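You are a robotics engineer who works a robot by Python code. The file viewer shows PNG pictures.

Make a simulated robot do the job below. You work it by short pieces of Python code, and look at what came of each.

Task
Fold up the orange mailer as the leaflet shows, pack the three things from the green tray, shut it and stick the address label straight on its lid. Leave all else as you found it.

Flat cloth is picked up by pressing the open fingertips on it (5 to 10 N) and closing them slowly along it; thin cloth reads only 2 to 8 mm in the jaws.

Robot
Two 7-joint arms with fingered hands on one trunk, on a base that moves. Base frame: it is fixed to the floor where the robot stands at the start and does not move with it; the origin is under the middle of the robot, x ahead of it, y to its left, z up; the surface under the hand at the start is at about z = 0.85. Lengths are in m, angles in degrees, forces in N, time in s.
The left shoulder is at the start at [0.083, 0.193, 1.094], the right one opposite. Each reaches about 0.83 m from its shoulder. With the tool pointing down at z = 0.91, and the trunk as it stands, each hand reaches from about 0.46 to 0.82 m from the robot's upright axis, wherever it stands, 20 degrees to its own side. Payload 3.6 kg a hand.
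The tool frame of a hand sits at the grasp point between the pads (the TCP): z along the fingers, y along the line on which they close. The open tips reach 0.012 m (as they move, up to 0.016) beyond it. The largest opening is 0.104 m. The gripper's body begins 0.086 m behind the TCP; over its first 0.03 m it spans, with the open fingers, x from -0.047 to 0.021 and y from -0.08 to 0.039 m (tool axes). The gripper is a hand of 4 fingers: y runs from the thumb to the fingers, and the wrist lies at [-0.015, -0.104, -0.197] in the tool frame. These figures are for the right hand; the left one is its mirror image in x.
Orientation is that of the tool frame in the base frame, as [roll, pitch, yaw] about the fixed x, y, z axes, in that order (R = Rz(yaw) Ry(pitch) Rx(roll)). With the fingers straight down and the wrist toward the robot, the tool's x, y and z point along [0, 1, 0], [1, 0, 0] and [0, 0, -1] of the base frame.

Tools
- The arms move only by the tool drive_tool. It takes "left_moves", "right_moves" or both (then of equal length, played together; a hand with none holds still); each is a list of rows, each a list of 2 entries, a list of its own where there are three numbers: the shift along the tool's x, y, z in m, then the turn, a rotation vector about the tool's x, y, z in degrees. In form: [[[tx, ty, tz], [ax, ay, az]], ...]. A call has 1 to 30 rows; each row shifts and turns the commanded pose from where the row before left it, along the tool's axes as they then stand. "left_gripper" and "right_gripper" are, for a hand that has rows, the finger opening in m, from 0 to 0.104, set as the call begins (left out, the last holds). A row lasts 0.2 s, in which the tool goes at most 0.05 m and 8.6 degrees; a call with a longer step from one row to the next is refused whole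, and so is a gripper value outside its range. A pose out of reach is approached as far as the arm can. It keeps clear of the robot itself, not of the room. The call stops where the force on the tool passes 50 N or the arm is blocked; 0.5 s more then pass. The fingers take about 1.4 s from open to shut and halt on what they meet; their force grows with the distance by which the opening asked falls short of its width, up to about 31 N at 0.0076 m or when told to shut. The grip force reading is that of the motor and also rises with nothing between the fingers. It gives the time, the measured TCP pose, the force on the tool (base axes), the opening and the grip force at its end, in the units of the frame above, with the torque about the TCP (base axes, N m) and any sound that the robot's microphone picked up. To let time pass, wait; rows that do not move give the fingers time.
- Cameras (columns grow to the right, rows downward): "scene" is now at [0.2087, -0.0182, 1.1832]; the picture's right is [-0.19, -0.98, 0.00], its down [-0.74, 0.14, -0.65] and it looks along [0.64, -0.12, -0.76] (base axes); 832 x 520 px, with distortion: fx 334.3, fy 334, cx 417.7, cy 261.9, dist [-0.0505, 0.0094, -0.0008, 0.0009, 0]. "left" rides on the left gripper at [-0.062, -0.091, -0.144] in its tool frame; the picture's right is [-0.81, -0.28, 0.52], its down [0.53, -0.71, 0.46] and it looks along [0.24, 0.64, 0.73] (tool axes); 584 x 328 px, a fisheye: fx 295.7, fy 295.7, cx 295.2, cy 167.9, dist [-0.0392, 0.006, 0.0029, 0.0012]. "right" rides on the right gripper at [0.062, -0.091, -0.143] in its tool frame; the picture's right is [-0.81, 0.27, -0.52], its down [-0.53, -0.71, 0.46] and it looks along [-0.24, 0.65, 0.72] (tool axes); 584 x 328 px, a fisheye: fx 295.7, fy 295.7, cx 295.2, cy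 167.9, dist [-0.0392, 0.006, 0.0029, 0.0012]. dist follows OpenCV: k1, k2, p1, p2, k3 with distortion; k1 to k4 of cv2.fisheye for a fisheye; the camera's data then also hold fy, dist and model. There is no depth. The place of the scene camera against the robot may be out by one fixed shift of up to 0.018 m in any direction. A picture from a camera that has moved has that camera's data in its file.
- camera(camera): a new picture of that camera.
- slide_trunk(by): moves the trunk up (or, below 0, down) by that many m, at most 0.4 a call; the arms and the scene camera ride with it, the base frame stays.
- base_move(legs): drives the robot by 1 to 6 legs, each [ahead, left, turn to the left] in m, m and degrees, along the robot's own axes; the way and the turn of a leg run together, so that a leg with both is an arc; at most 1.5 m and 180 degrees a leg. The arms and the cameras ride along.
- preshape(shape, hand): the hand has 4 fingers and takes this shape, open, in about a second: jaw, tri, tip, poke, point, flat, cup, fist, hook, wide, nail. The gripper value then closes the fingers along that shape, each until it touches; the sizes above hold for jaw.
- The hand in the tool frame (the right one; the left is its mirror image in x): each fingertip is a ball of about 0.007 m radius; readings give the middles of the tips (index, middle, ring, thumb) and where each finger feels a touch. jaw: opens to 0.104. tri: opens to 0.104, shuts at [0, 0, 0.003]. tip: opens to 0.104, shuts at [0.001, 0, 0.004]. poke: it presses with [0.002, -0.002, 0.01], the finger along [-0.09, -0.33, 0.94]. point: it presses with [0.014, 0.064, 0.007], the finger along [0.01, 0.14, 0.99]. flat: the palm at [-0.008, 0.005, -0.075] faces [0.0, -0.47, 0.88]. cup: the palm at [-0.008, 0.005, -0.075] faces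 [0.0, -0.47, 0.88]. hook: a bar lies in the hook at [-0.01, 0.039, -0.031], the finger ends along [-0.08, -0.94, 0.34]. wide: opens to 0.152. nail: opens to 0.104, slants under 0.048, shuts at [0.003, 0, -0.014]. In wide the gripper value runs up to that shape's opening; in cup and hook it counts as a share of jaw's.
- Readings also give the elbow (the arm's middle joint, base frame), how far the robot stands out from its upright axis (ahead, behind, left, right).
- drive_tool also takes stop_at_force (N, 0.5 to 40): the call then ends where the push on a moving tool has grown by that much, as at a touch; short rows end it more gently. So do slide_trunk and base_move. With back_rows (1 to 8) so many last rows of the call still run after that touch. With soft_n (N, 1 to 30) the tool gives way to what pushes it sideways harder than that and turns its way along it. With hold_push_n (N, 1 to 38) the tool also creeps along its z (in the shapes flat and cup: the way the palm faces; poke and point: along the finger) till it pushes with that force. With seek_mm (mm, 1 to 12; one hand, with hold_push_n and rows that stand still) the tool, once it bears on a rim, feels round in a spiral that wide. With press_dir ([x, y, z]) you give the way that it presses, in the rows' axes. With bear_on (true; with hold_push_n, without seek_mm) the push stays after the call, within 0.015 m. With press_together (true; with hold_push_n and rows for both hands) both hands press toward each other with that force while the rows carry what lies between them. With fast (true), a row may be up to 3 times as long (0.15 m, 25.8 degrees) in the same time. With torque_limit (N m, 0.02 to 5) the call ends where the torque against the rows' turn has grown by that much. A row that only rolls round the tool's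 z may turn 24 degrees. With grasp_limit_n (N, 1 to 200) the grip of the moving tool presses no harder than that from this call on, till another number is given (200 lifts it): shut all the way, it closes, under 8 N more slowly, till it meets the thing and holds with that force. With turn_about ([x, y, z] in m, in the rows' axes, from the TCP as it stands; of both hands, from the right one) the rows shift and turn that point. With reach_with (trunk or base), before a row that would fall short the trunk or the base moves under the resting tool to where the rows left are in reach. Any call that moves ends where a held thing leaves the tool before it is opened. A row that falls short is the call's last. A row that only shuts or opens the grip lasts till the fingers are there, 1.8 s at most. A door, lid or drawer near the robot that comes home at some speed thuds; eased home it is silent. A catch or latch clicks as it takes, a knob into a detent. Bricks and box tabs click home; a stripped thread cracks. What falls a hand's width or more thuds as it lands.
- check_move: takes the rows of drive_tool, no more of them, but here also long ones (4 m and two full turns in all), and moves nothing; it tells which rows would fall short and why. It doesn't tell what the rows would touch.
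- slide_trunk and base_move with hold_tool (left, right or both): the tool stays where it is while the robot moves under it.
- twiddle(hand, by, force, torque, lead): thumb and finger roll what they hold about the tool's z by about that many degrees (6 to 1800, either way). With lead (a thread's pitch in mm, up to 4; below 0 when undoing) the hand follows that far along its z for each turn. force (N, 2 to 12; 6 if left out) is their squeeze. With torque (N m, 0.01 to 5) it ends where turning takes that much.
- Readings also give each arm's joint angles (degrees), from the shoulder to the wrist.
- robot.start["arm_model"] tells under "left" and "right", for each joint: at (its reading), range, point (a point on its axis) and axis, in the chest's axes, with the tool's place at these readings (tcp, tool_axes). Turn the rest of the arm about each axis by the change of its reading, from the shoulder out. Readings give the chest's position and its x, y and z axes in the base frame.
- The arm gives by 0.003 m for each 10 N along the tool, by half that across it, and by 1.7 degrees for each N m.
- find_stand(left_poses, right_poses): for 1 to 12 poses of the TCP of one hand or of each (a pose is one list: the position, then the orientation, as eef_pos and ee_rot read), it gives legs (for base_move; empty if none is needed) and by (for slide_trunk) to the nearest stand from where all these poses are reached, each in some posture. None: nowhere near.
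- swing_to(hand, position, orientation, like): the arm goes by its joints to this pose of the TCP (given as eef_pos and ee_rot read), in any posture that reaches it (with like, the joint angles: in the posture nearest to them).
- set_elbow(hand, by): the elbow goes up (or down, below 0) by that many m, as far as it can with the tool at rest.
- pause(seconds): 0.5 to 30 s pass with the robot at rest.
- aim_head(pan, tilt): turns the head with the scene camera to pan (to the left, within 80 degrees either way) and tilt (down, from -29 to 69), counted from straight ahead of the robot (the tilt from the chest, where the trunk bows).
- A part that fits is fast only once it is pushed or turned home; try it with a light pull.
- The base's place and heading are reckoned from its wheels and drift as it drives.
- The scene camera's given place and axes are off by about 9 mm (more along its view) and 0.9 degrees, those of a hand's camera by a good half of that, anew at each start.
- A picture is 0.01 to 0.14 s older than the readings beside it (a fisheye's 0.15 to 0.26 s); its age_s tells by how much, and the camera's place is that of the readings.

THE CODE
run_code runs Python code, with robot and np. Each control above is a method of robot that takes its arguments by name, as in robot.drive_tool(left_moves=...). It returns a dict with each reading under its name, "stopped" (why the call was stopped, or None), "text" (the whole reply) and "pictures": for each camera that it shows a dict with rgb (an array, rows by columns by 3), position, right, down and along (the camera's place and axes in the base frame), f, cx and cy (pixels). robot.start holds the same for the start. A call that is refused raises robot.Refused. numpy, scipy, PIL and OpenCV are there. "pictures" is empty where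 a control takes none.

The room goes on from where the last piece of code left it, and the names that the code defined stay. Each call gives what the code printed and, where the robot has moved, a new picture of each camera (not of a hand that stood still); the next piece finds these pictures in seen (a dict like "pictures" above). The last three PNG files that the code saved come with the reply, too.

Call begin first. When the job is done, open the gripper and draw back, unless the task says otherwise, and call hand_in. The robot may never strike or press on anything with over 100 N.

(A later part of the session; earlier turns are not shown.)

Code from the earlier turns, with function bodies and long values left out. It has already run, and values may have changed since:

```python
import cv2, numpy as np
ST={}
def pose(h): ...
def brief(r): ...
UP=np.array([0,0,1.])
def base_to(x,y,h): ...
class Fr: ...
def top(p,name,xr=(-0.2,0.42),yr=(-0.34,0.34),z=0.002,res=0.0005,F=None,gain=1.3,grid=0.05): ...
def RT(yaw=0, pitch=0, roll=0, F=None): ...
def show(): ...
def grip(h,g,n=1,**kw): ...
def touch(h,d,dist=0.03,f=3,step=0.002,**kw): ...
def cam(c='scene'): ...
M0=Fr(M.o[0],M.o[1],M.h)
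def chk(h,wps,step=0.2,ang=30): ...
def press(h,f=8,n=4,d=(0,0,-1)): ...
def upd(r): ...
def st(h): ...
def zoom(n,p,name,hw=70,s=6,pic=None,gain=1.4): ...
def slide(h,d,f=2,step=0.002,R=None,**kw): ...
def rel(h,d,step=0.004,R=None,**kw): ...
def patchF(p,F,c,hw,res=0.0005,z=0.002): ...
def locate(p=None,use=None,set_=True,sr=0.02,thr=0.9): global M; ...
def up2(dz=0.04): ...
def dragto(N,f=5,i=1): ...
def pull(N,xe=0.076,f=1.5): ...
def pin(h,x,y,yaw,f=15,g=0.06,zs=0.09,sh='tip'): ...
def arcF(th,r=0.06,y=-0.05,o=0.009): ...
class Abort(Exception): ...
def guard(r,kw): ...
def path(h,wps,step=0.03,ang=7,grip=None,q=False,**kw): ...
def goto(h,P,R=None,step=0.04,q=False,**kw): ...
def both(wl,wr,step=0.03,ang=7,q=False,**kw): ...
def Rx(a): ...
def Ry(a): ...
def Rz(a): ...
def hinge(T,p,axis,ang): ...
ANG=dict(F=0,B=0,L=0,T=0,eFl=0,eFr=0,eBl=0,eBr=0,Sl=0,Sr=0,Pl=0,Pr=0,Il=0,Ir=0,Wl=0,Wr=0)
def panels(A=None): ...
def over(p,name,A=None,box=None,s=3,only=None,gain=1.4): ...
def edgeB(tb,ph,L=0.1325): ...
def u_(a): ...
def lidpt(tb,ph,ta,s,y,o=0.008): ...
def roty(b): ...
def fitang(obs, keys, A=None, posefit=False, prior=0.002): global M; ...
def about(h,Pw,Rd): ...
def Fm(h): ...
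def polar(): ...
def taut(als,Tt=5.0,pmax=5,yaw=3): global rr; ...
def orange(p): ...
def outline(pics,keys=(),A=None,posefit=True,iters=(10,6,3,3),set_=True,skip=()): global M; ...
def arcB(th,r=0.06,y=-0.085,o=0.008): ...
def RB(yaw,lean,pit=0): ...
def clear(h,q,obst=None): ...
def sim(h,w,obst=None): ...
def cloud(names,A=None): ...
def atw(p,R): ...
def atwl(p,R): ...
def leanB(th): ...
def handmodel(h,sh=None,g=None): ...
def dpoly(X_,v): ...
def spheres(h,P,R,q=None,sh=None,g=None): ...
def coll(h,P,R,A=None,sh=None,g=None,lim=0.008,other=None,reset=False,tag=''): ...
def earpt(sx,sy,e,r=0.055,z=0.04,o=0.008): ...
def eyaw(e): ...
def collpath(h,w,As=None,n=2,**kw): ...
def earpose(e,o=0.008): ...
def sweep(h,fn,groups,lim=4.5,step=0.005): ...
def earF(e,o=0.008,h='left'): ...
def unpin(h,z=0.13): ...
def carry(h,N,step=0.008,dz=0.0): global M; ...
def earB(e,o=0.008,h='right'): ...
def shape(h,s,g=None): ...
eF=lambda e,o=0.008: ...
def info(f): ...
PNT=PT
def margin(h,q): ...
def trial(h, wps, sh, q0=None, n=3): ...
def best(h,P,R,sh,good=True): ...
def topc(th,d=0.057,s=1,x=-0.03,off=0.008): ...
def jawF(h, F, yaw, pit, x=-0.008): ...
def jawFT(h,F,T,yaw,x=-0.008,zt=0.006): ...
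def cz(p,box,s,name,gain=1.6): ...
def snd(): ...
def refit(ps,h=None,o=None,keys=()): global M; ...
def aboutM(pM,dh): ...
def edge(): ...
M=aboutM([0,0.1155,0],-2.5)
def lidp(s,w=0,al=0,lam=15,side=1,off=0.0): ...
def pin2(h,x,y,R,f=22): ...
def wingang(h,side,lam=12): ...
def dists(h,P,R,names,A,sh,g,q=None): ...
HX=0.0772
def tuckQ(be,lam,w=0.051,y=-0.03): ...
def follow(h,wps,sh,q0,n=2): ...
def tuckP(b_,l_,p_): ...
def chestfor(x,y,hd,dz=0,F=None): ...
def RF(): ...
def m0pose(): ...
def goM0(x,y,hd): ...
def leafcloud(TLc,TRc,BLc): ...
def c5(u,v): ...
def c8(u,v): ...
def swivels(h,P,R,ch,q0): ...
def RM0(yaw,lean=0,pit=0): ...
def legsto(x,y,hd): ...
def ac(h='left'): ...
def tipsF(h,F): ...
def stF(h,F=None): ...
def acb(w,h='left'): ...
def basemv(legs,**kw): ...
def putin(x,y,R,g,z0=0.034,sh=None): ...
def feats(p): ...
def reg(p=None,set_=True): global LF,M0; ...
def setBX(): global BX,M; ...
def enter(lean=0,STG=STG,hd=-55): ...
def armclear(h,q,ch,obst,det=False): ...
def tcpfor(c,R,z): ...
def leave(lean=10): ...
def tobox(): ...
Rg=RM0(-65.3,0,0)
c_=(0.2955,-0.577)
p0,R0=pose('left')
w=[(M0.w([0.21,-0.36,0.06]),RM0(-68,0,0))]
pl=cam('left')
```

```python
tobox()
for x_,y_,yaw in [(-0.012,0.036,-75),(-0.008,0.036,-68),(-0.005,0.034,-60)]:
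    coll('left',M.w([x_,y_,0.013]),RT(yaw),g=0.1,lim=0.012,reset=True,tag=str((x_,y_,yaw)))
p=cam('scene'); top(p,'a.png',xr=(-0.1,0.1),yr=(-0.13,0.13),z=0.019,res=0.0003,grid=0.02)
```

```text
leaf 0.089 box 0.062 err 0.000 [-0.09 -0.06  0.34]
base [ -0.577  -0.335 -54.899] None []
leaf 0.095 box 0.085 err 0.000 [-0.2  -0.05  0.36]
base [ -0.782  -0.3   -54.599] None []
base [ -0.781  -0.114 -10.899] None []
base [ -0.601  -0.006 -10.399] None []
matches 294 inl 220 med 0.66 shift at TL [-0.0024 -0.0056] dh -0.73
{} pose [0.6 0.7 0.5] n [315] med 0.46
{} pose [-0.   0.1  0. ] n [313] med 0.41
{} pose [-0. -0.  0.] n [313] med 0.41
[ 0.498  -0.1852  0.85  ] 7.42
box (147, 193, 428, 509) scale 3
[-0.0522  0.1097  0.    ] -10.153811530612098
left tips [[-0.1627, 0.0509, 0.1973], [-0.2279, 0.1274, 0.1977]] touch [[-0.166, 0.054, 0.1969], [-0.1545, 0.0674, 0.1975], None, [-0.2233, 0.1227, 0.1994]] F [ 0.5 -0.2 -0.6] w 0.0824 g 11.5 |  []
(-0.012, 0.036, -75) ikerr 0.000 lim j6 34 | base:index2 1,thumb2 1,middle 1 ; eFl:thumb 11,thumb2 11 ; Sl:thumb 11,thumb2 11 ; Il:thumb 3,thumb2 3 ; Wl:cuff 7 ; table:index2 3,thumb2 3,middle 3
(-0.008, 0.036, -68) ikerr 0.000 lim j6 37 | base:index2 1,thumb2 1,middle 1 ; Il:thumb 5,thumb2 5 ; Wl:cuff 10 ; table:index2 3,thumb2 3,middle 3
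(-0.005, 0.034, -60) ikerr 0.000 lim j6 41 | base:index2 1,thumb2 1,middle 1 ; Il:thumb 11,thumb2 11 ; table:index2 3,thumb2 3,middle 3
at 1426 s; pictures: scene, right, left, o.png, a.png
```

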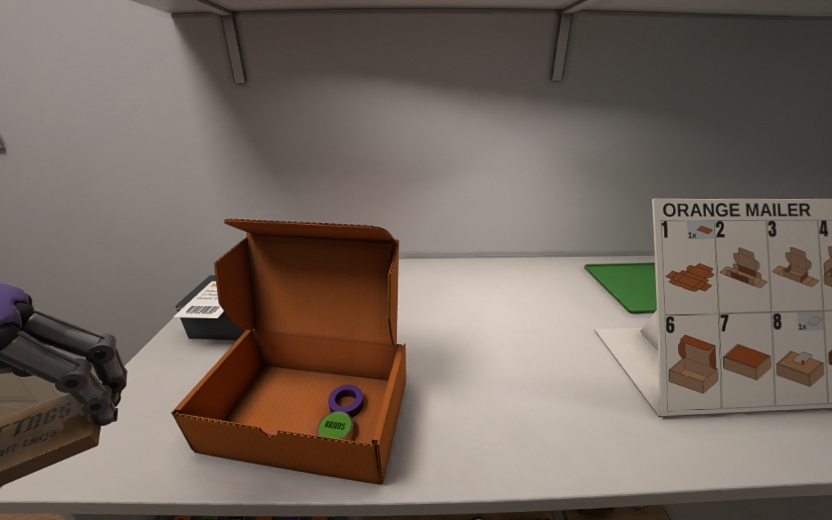

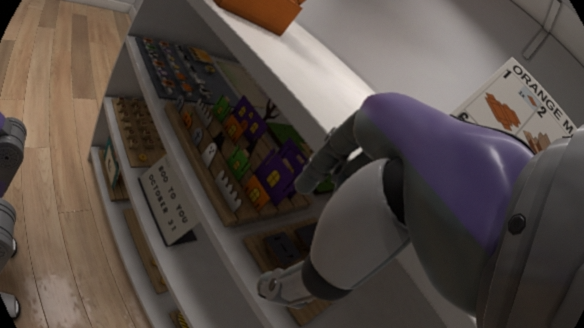

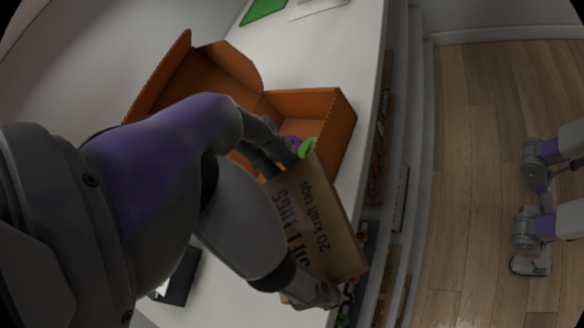

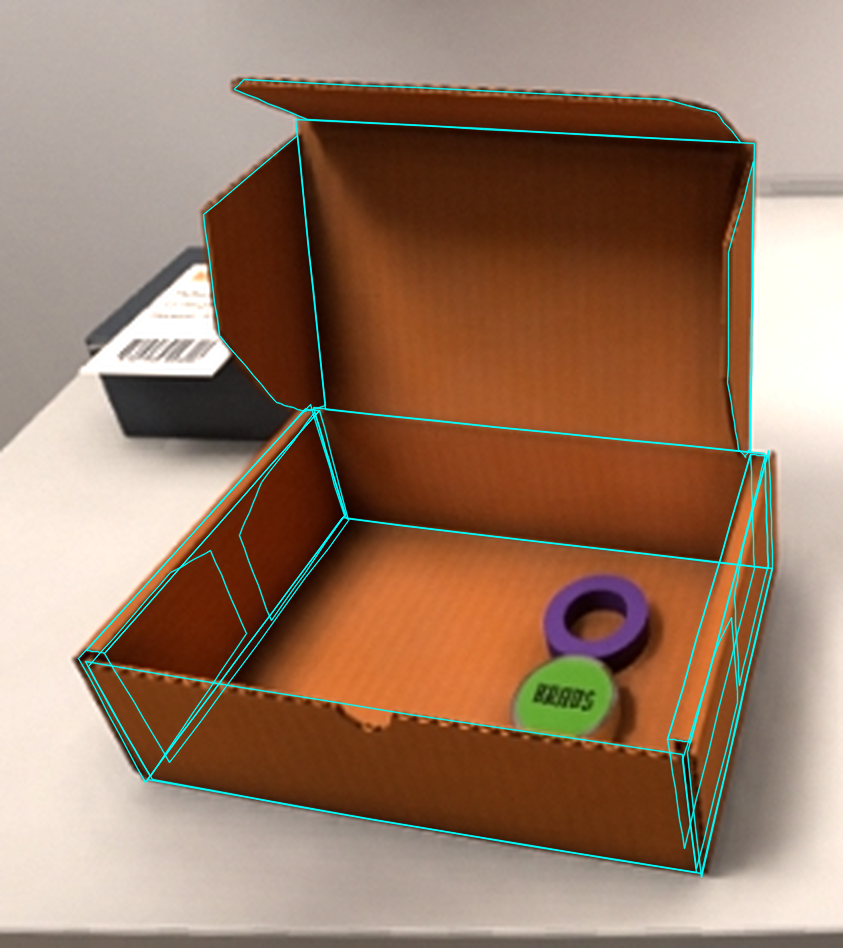

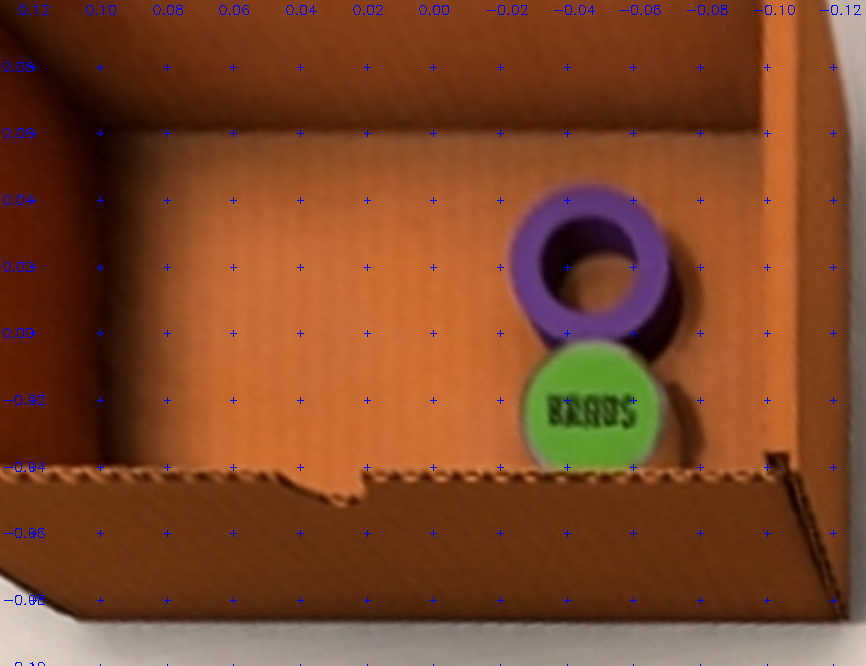

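```python
Rq=RT(-62)
w=[(M.w([-0.07,0.04,0.16]),Rq),(M.w([-0.008,0.036,0.11]),Rq),(M.w([0.0,0.036,0.028]),Rq)]
collpath('left',w,lim=0.006,g=0.095); chk('left',w)
path('left',w,step=0.012); st('left')
touch('left',(0,0,-1),0.018,2,0.0012); st('left')
grip('left',0.099,3); st('left')
path('left',[(M.w([-0.001,0.036,0.05]),Rq),(M.w([-0.008,0.036,0.11]),Rq),(M.w([-0.08,0.05,0.17]),Rq),(M.w([-0.16,0.14,0.2]),RT(-45))],step=0.015)
p=cam('scene'); top(p,'a.png',xr=(-0.1,0.1),yr=(-0.13,0.13),z=0.014,res=0.0003,grid=0.02)
```

```text
0:0.5 ikerr 0.000 lim j4 20 | 
0:1.0 ikerr 0.000 lim j6 23 | 
1:0.5 ikerr 0.000 lim j6 24 | 
1:1.0 ikerr 0.000 lim j6 25 | 
2:0.5 ikerr 0.000 lim j6 30 | 
2:1.0 ikerr 0.000 lim j6 34 | 
every row is in reach
left fingertips at the last pose, as now bent (base frame): [[0.513, -0.194, 0.873], [0.529, -0.184, 0.873], [0.511, -0.132, 0.943], [0.463, -0.108, 0.874]]
left tips [[0.0155, -0.0111, 0.0236], [-0.0241, 0.0814, 0.024]] touch [[0.0137, -0.0071, 0.0228], [0.0283, 0.0017, 0.024], None, [-0.0214, 0.0771, 0.026]] F [-0.4  0.1 -0.2] w 0.0824 g 11.9 |  []
left tips [[0.0152, -0.0108, 0.0118], [-0.0245, 0.0816, 0.0121]] touch [[0.0127, -0.0063, 0.0113], [0.0291, 0.001, 0.0112], None, [-0.0225, 0.0765, 0.0137]] F [0.4 0.5 0.6] w 0.0823 g 12.1 | stopped in row 14 (left hand): the force on the tool changed []
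left tips [[0.0186, -0.0172, 0.0106], [-0.0274, 0.0865, 0.0134]] touch [None, None, None, None] F [0.2 0.4 0.4] w 0.0956 g 0.2 |  []
at 1442 s; pictures: scene, left, a.png
```

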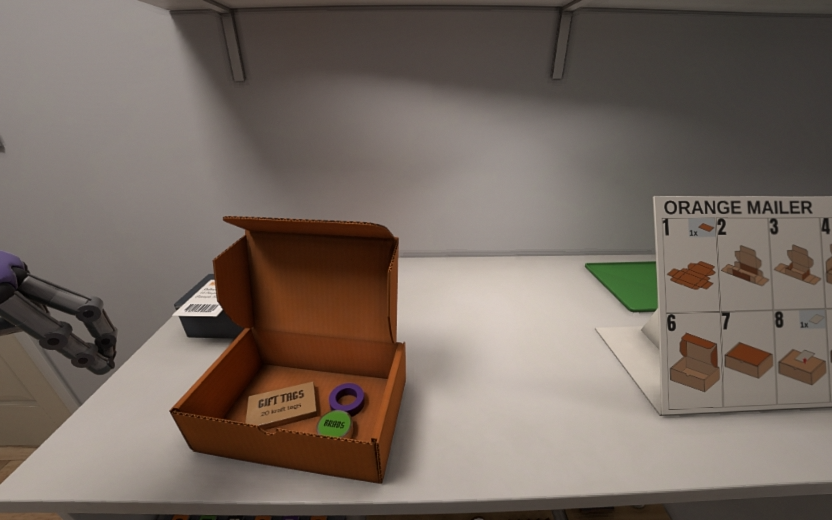

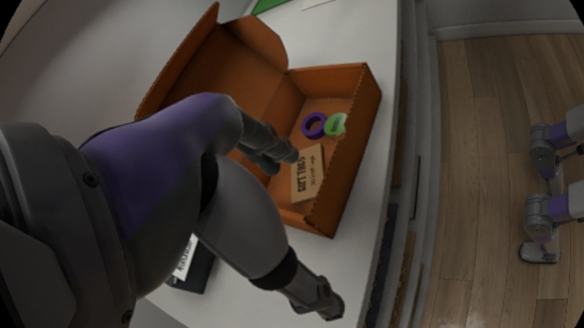

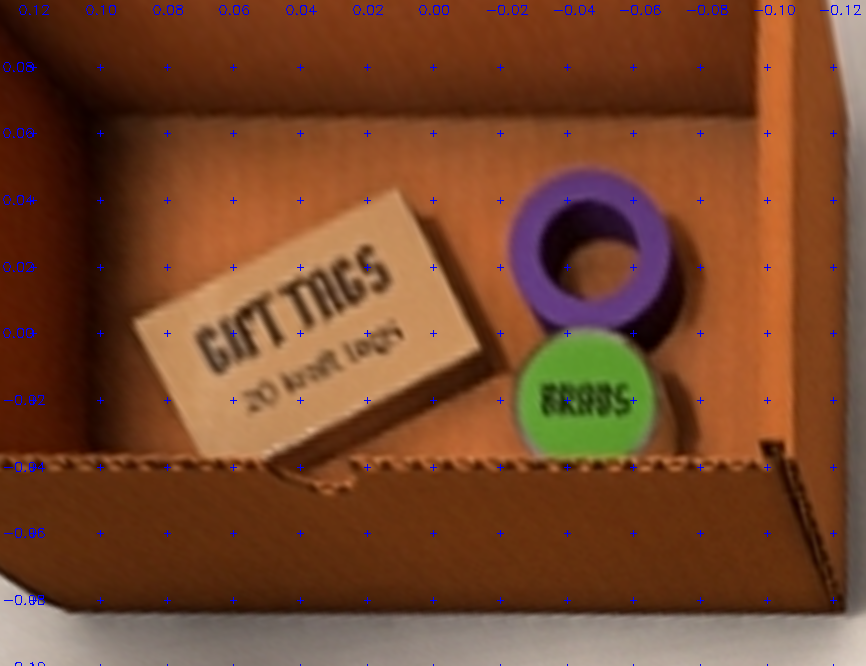

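```python
basemv([[-0.08,0,0]])
r=upd(robot.slide_trunk(by=0.14)); brief(r)
F_=RF()
w=[(F_.w([0.36,-0.30,0.22]),RT(70,20,F=F_))]; chk('right',w); path('right',w)
shape('right','point'); shape('left','jaw',0.104)
t=M.w([-0.53,-0.11,0]); base_to(t[0],t[1],M.h)
r=upd(robot.aim_head(pan=8,tilt=46))
p=cam('scene'); reg(p); refit([p],keys=('L','T')); over(p,'o.png'); show(); print(ST['chest position'])
```

```text
base [-0.682  0.004 -9.872] None []
t1446
 l p[0.2403, -0.0774, 1.1895] r[-180.0, 0.2, 52.4] F[0.2, 0.8, -0.5] w0.0955 g0.1
 r p[0.3326, -0.7578, 0.978] r[160.2, 0.4, 148.1] F[-0.1, 0.3, 0.9] w0.0642 g0.0
every row is in reach
right fingertips at the last pose, as now bent (base frame): [[0.335, -0.69, 1.08], [0.332, -0.747, 1.114], [0.346, -0.756, 1.121], [0.32, -0.759, 1.054]]
t1454
 l p[0.2981, 0.0344, 1.1903] r[-179.6, 0.2, 52.4] F[0.0, 0.5, 0.0] w0.0981 g0.2
 r p[0.384, -0.614, 1.071] r[160.1, 0.1, 167.6] F[0.0, 1.3, -0.3] w0.0958 g0.0
[-0.0129, -0.3682, 7.5]
matches 292 inl 204 med 0.58 shift at TL [0.0022 0.0025] dh 0.22
{} pose [0.2 1.8 0.9] n [363] med 0.74
{'L': -13.3, 'T': 67.9} pose [ 0.1 -0.   0. ] n [357] med 0.73
{'L': -13.6, 'T': 68.3} pose [-0.1  0.1  0. ] n [361] med 0.76
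[ 0.498  -0.1834  0.85  ] 8.37
box (285, 139, 492, 377) scale 4
left jaw M [-0.1664  0.2442  0.3407] z [-0.01  0.   -1.  ] y [ 0.7  -0.72 -0.01] q [67.0, 99.0, -30.4, 113.6, 119.4, -72.0, -25.9] elb [-0.49  0.4   0.46]
right point M [-0.1757 -0.4097  0.221 ] z [ 0.12  0.32 -0.94] y [0.33 0.88 0.34] q [8.8, 118.1, -24.4, 110.8, 6.9, 48.1, 64.7] elb [-0.45 -0.58  0.54]
[0.0088, -0.3611, 1.2705]
at 1455 s; pictures: scene, right, left, o.png
```

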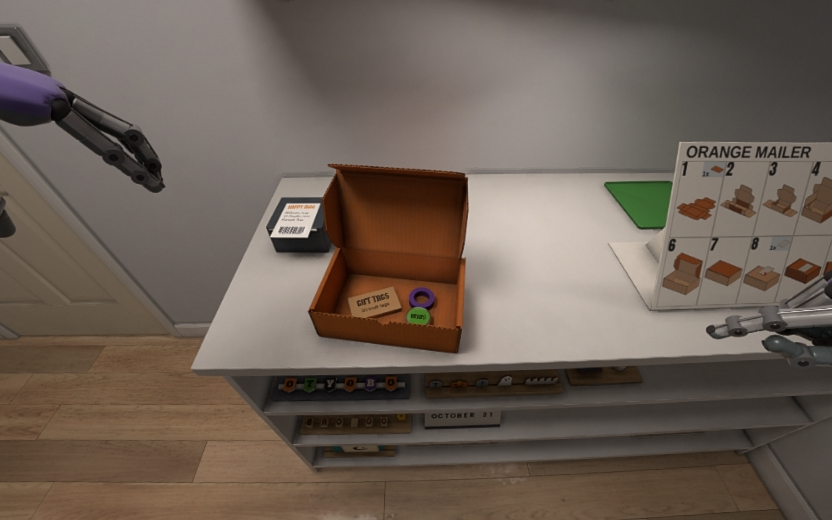

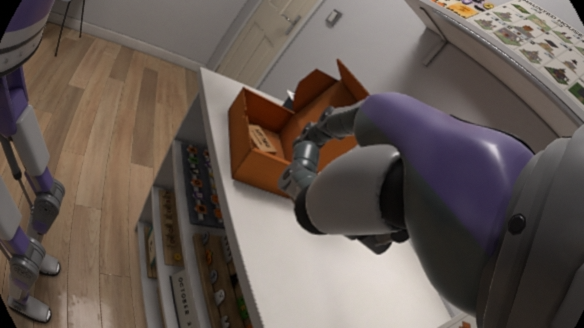

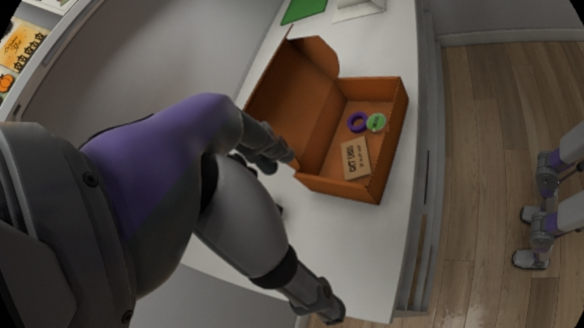

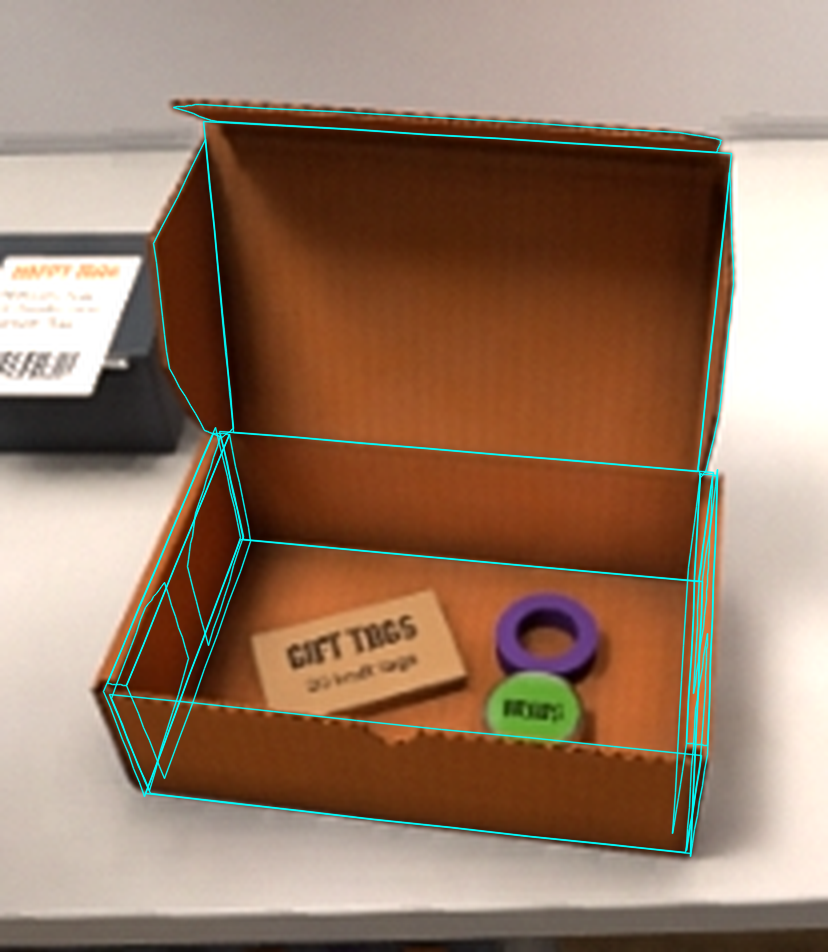

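```python
ANG.update(Sl=87.5,Sr=87.5,Pl=92,Pr=92,Il=88.5,Ir=88.5)
path('right',[PNT('right',(-0.08,-0.2,0.16),80,10),PNT('right',(-0.064,-0.121,0.10),85,6)],step=0.025)
p1=cam('scene');p2=cam('right'); refit([p1,p2]); over(p2,'o.png',box=(180,60,400,260),s=5); st('right')
YL=-0.05
def lidback(ph,s,off=0.0085):
    f_=np.radians(ph); return np.array([HX-s*np.sin(f_)+off*np.cos(f_),YL,0.0765+s*np.cos(f_)+off*np.sin(f_)])
def fingP(F,pit,g=0.104,h='left'):
    R=RT(0,pit); return (M.w(F)-R.apply([0,g/2+0.0075,0.004]),R)
CL=[(-13.5,0.137),(0,0.137),(12,0.135),(24,0.13),(36,0.125),(46,0.118),(55,0.112)]
pre=[(M.w([-0.08,0.08,0.33]),RT(-20,0)),fingP(lidback(-13.5,0.137)+[0.012,0,0.075],0),fingP(lidback(-13.5,0.137)+[0.012,0,0],0)]
wc=[fingP(lidback(*c),0) for c in CL]
chk('left',pre+wc); sim('left',pre+wc)
for i,(w,c) in enumerate(zip([pre[-1]]+wc,[CL[0]]+CL)): coll('left',*w,dict(ANG,L=c[0]+0.5),g=0.104,lim=0.01,reset=(i==0),tag=str(c),other=pose('right'))
```

```text
{} pose [ 0.1  0.8 -0.7] n [311, 248] med 0.49
{} pose [ 0.  0. -0.] n [311, 248] med 0.49
{} pose [ 0.  0. -0.] n [311, 248] med 0.49
[ 0.498  -0.1825  0.85  ] 7.67
box (180, 60, 400, 260) scale 5
right tips [[-0.0604, -0.1227, 0.1018], [-0.0669, -0.1554, 0.1258]] touch [None, None, None, None] F [ 0.4 -0.7 -0.6] w 0.0958 g 0.1 |  []
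every row is in reach
left fingertips at the last pose, as now bent (base frame): [[0.495, -0.24, 0.999], [0.494, -0.223, 0.998], [0.493, -0.206, 1.001], [0.378, -0.25, 1.001]]
(np.float64(0.586), np.float64(0.0), [83.0, 54.0, -35.0, 123.0, 72.0, -97.0, 34.0])
(np.float64(0.398), np.float64(0.0), [93.0, 21.0, -55.0, 87.0, 42.0, -96.0, 49.0])
(np.float64(0.385), np.float64(0.0), [85.0, 23.0, -58.0, 89.0, 37.0, -89.0, 51.0])
(np.float64(0.386), np.float64(0.0), [85.0, 24.0, -58.0, 92.0, 37.0, -90.0, 53.0])
(np.float64(0.391), np.float64(0.0), [83.0, 26.0, -58.0, 101.0, 38.0, -95.0, 56.0])
(np.float64(0.403), np.float64(0.0), [81.0, 28.0, -58.0, 108.0, 38.0, -98.0, 60.0])
(np.float64(0.414), np.float64(0.0), [79.0, 30.0, -58.0, 114.0, 36.0, -100.0, 63.0])
(np.float64(0.423), np.float64(0.0), [76.0, 31.0, -60.0, 119.0, 35.0, -101.0, 66.0])
(np.float64(0.429), np.float64(0.0), [74.0, 32.0, -61.0, 121.0, 32.0, -100.0, 67.0])
(np.float64(0.431), np.float64(0.0), [71.0, 33.0, -62.0, 122.0, 30.0, -99.0, 68.0])
(-13.5, 0.137) ikerr 0.000 lim j6 29 | 
(-13.5, 0.137) ikerr 0.000 lim j6 27 | L:index 5,index2 0,middle 1,ring -0 ; T:index 5,index2 3,middle 3,ring 1
(0, 0.137) ikerr 0.000 lim j6 23 | L:index 9,index2 1,middle 1,ring 1 ; T:index 9,index2 5,middle 5,ring 3
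(12, 0.135) ikerr 0.000 lim j6 20 | L:index2 1,middle 1,ring 1 ; T:index2 7,middle 8,ring 6
(24, 0.13) ikerr 0.000 lim j6 18 | L:index2 1,middle 1,ring 2
(36, 0.125) ikerr 0.000 lim j6 17 | L:index2 1,middle 1,ring 3
(46, 0.118) ikerr 0.000 lim j6 18 | L:index2 1,middle 1,ring 4
(55, 0.112) ikerr 0.000 lim j6 19 | L:index2 1,middle 1,ring 4
at 1458 s; pictures: scene, right, o.png
```

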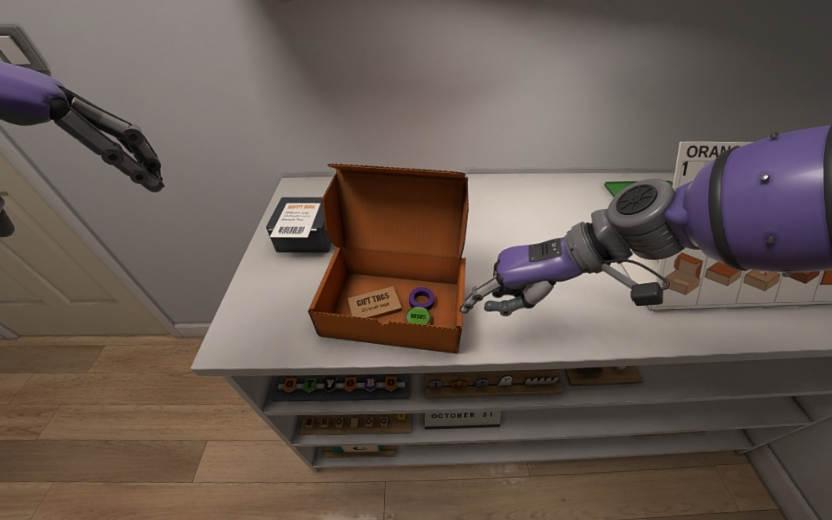

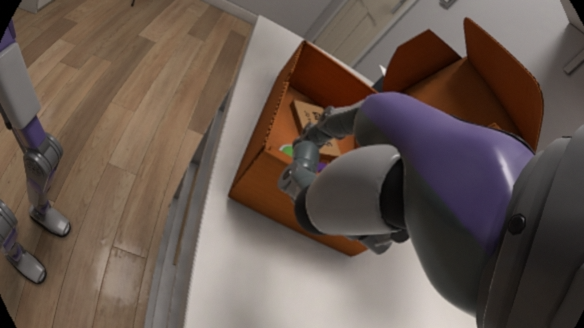

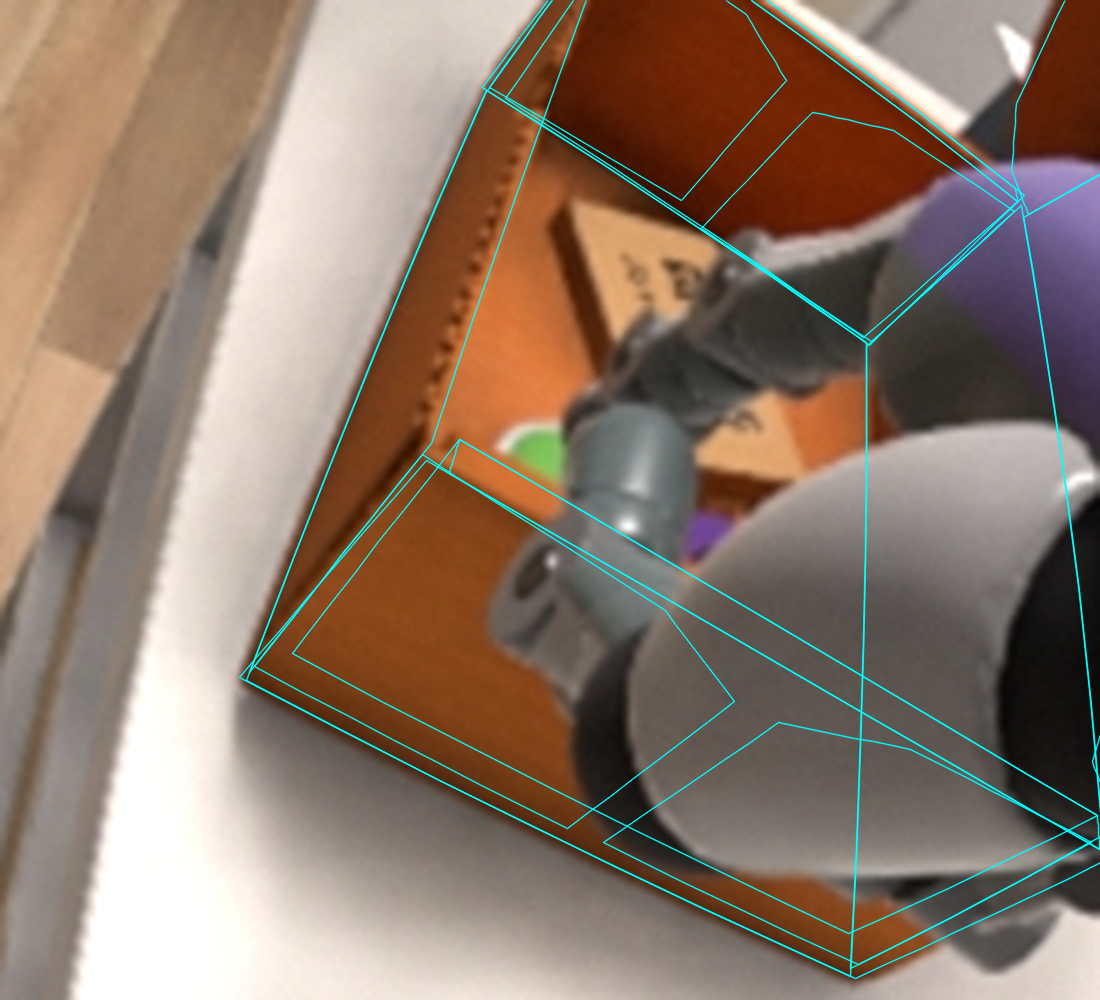

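```python
path('left',pre[:2],step=0.03)
path('right',[PNT('right',(-0.0655,-0.1185,0.096),85,6)]*2,step=0.004); st('right')
touch('right',(0,0,-1),0.016,2.5,0.001); st('right')
press('right',14); press('right',14); st('right')
path('left',pre[2:],step=0.01); st('left')
```

```text
right tips [[-0.0668, -0.1201, 0.0958], [-0.0735, -0.1527, 0.1199]] touch [None, None, None, None] F [ 0.1  0.3 -0.9] w 0.0958 g 0.0 |  []
right tips [[-0.0663, -0.119, 0.083], [-0.073, -0.1526, 0.1071]] touch [[-0.066, -0.1188, 0.0787], None, None, None] F [-0.3  0.1  1.9] w 0.0958 g 0.0 | stopped in row 16 (right hand): the force on the tool change []
right tips [[-0.0657, -0.117, 0.0811], [-0.0732, -0.1512, 0.1041]] touch [[-0.0667, -0.1166, 0.0771], None, None, None] F [ 0.1 -2.6 13.8] w 0.0 g 0.1 |  []
left tips [[0.1276, -0.0571, 0.2082], [0.01, -0.0507, 0.2103]] touch [None, None, None, None] F [0.3 0.3 0. ] w 0.0984 g 0.1 |  []
at 1472 s; pictures: scene, right, left
```

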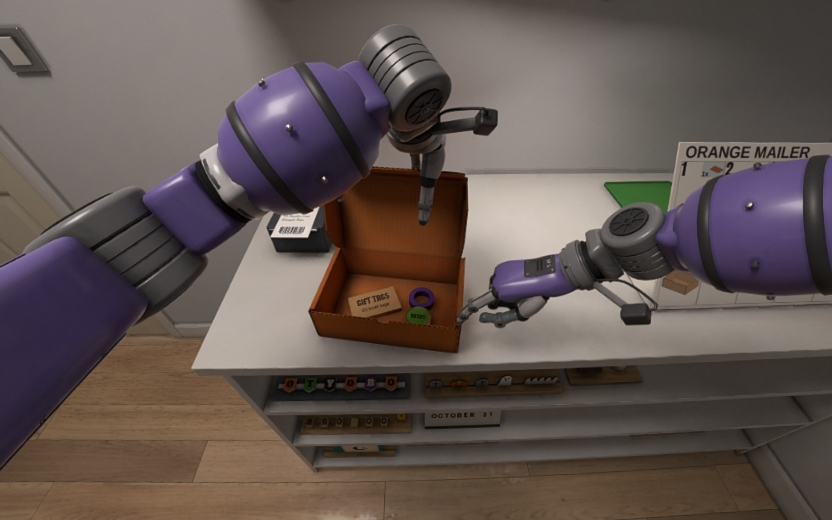

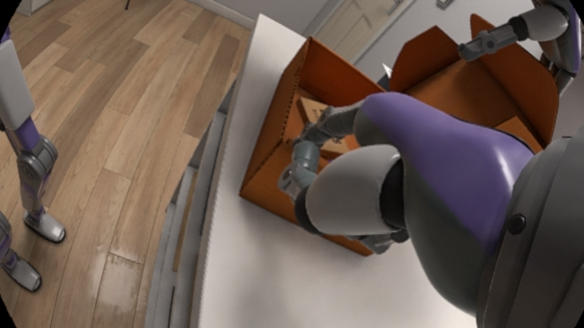

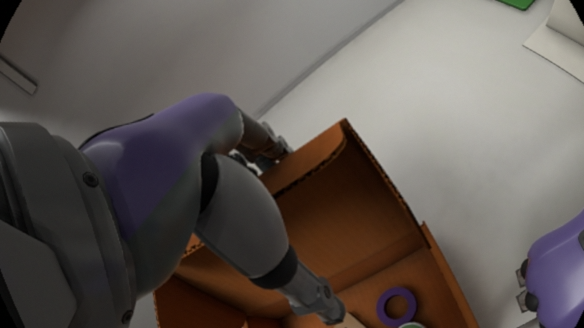

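```python
for c in CL[:5]:
    path('left',[fingP(lidback(*c),0)],step=0.005); st('left')
    if np.linalg.norm(Fm('left'))>6: break
st('right')
p1=cam('scene');p2=cam('right');p3=cam('left')
cz(p1,(290,200,490,360),5,'a.png',1.7); cz(p2,(260,0,560,220),4,'b.png',1.7)
```

```text
left tips [[0.118, -0.0564, 0.2084], [-0.0009, -0.0489, 0.2099]] touch [None, None, None, None] F [ 1.  -0.7  0.3] w 0.0985 g 0.0 |  []
left tips [[0.0846, -0.0583, 0.2178], [-0.0358, -0.0508, 0.2176]] touch [[0.0738, -0.0583, 0.2264], None, None, None] F [1.2 1.1 1.3] w 0.0985 g 0.1 |  []
left tips [[0.0569, -0.0555, 0.2105], [-0.0608, -0.0501, 0.2118]] touch [[0.0477, -0.0574, 0.2243], None, None, None] F [ 1.5 -0.9  0.8] w 0.0959 g 0.0 |  []
left tips [[0.0296, -0.0555, 0.1993], [-0.0851, -0.0498, 0.2012]] touch [[0.0231, -0.0554, 0.1966], None, None, None] F [ 1.3 -0.1 -0.2] w 0.095 g 0.1 |  []
left tips [[-0.0003, -0.0553, 0.1827], [-0.1074, -0.0491, 0.1865]] touch [[-0.0041, -0.0548, 0.1793], None, None, None] F [2.3 1.1 0.5] w 0.0955 g 0.1 |  []
right tips [[-0.0651, -0.1174, 0.0812], [-0.0725, -0.1507, 0.1047]] touch [[-0.065, -0.1173, 0.0776], None, None, None] F [-0.5 -0.8 13.6] w 0.096 g 0.0 |  []
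at 1480 s; pictures: scene, left, a.png, b.png
```

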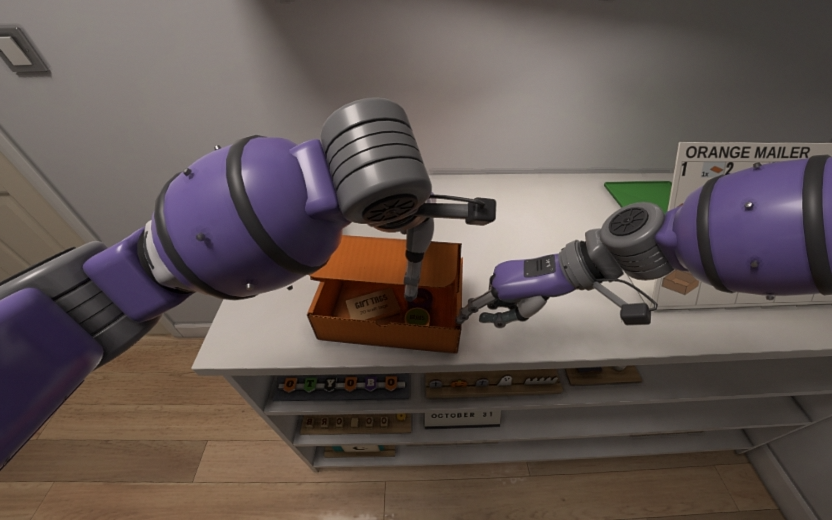

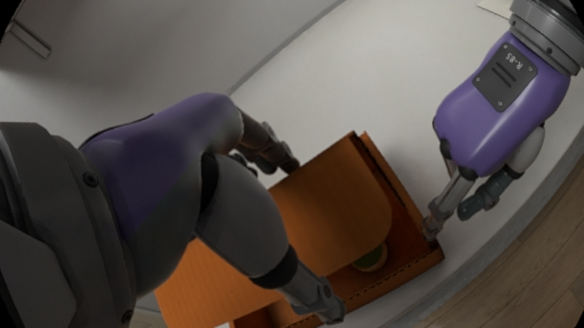

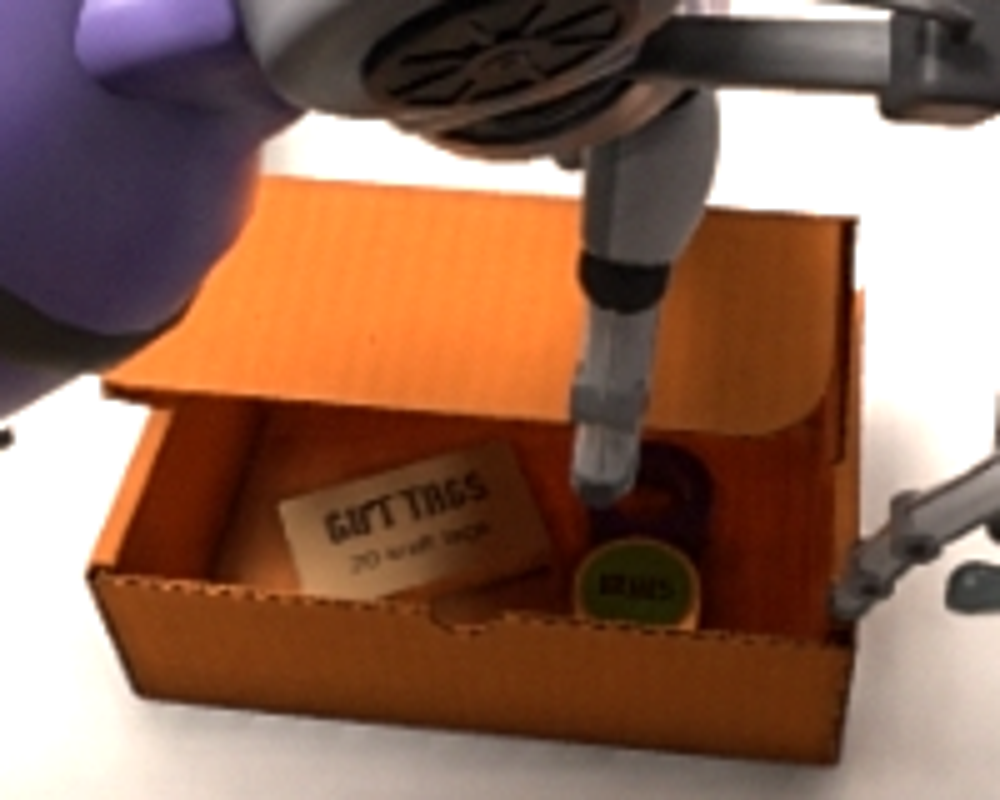

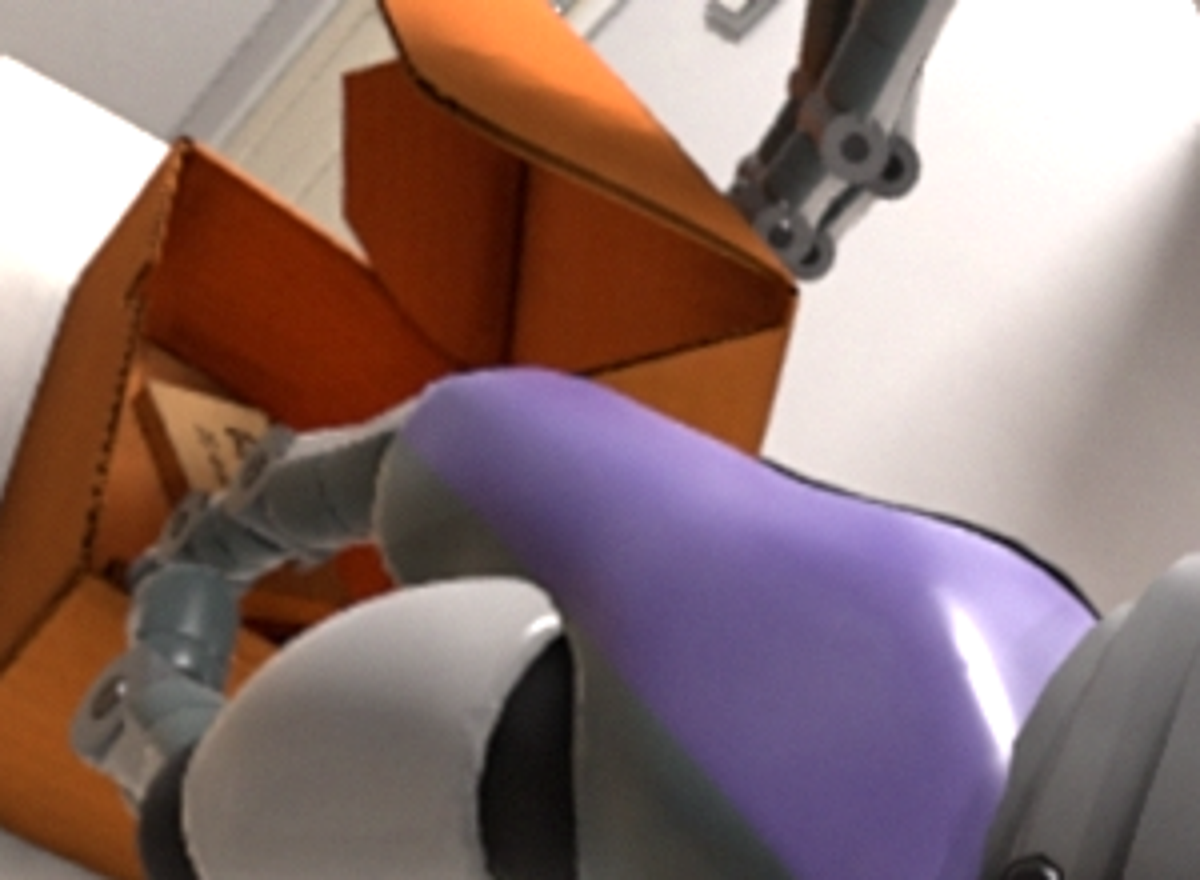

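```python
for c in CL[5:]:
    path('left',[fingP(lidback(*c),0)],step=0.004); st('left')
    if np.linalg.norm(Fm('left'))>6: break
st('right')
p1=cam('scene');p2=cam('right');p3=cam('left')
ANG.update(L=56,T=68,F=87); outline([p1,p2,p3],keys=('L','T')); outline([p1,p2,p3],keys=('L','T'))
over(p1,'a.png',box=(290,200,490,360),s=5,only=('L','T','F','Sl','Sr')); over(p2,'b.png',box=(220,0,520,220),s=4,only=('L','T','F','Wl','Wr','Il')); print(ST['left_fingertips'])
```

```text
left tips [[-0.0121, -0.0552, 0.164], [-0.1214, -0.0484, 0.1659]] touch [[-0.0134, -0.0546, 0.1588], None, None, None] F [0.4 0.1 1.4] w 0.0952 g 0.1 |  []
left tips [[-0.0217, -0.0585, 0.146], [-0.129, -0.0526, 0.1497]] touch [[-0.0249, -0.059, 0.1412], None, None, None] F [0.7 1.2 1.7] w 0.0951 g 0.1 |  []
right tips [[-0.0658, -0.1173, 0.0819], [-0.0726, -0.151, 0.1046]] touch [[-0.0652, -0.1178, 0.0785], None, None, None] F [-0.7 -0.4 14.5] w 0.096 g 0.0 |  []
{'L': 56.9, 'T': 53.5} pose [-4.3  4.8  0.8] n [86, 153, 77] med 0.39
{'L': 56.9, 'T': 53.4} pose [-0.  0. -0.] n [86, 151, 77] med 0.38
box (290, 200, 490, 360) scale 5
box (220, 0, 520, 220) scale 4
[[-0.0056, 0.0482, 0.0054], [0.0107, 0.0585, 0.003], [0.028, 0.0604, 0.0006], [-0.0002, -0.0592, 0.0017]]
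at 1486 s; pictures: scene, left, a.png, b.png
```

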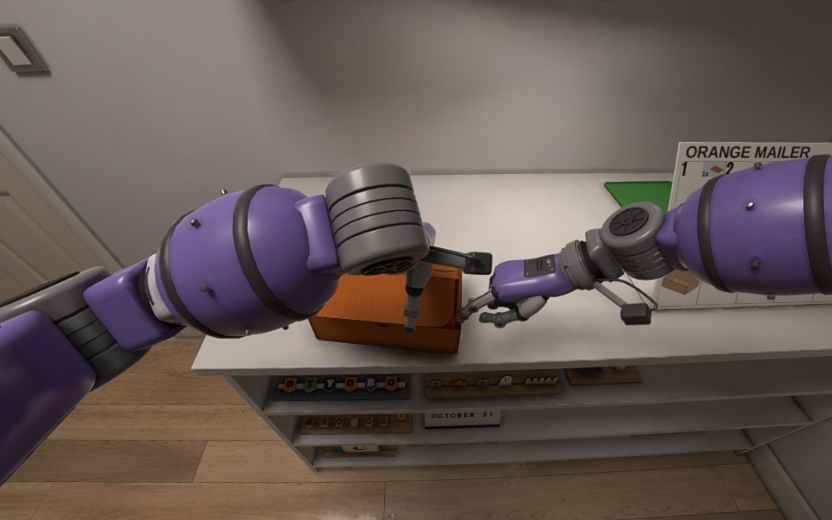

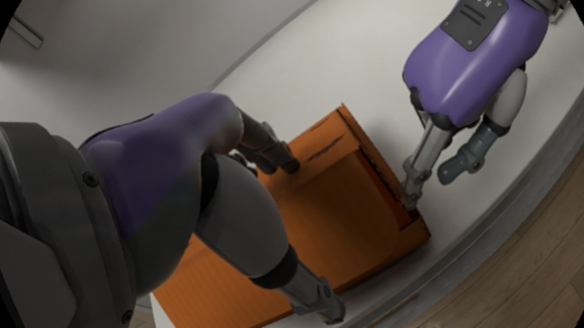

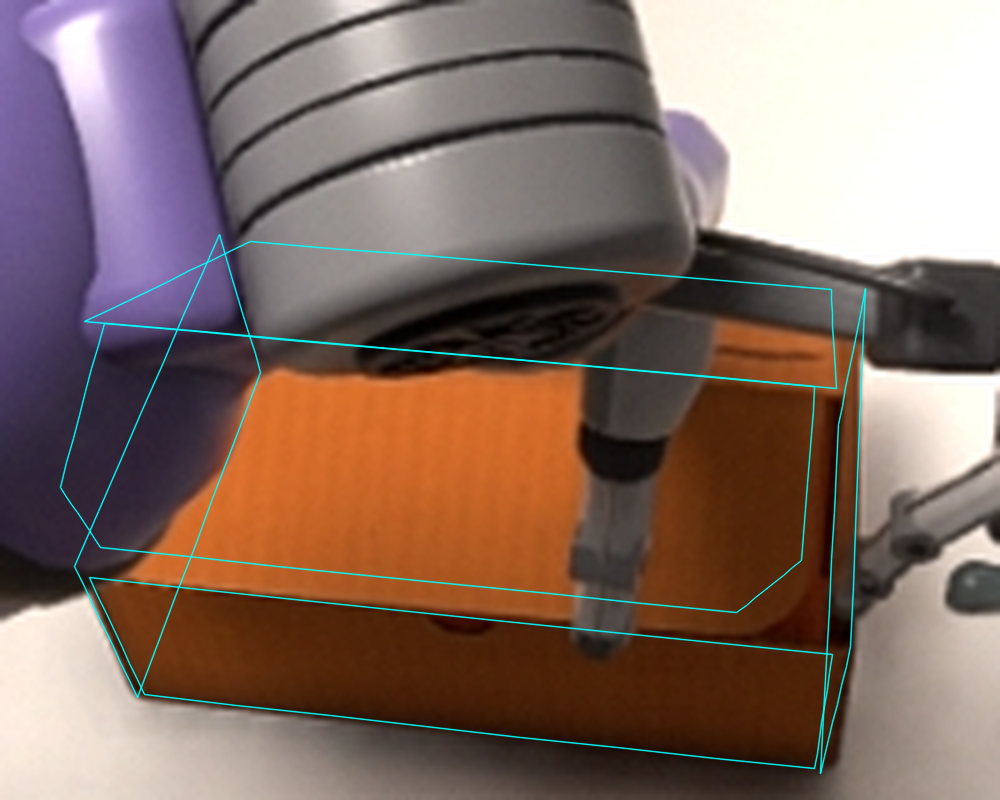

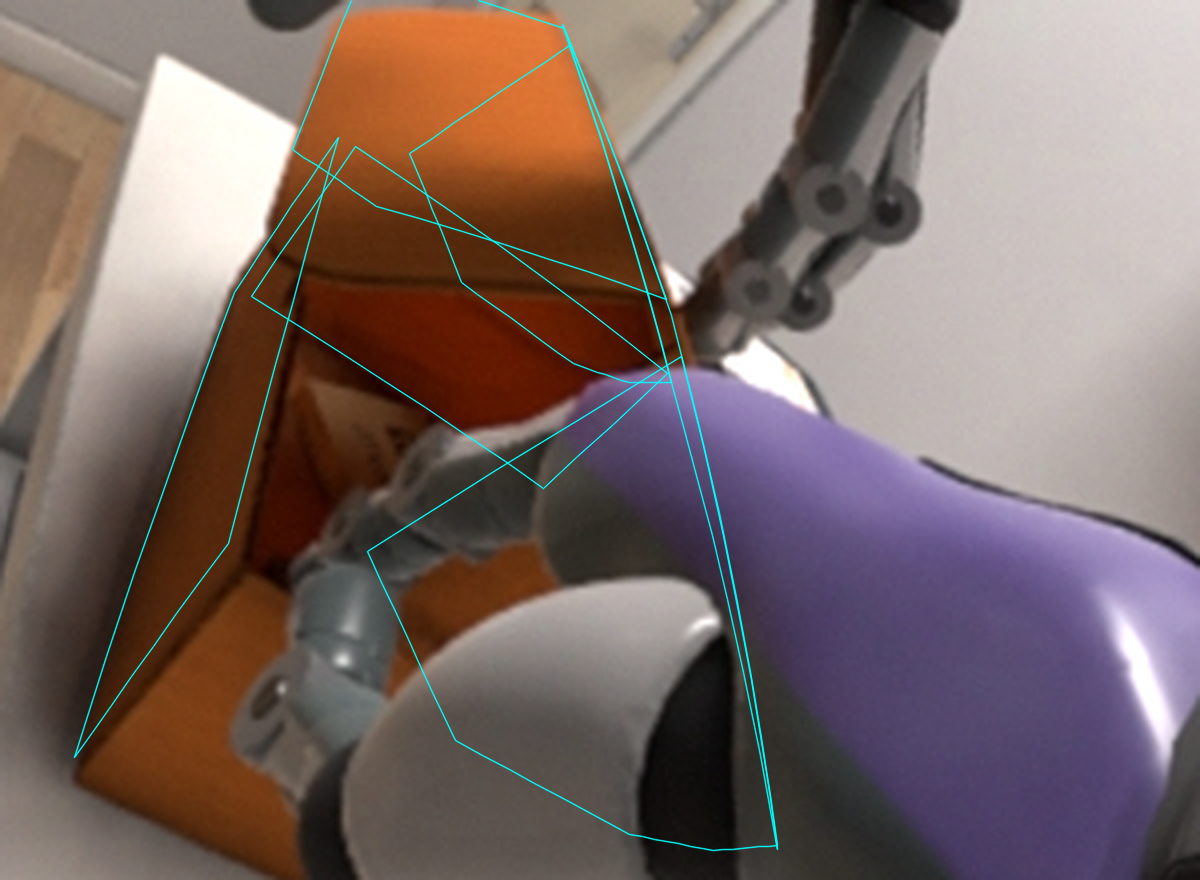

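```python
M=Fr(0.498,-0.1825,7.67)
ANG.update(L=57,T=68)
over(p1,'a.png',box=(290,200,490,360),s=5,only=('L','T','F','Sl','Sr')); over(p2,'b.png',box=(220,0,520,220),s=4,only=('L','T','F','Wl','Wr','Il'))
cz(p3,(240,90,440,280),5,'c.png',1.8)
```

```text
box (290, 200, 490, 360) scale 5
box (220, 0, 520, 220) scale 4
at 1486 s; pictures: a.png, b.png, c.png
```

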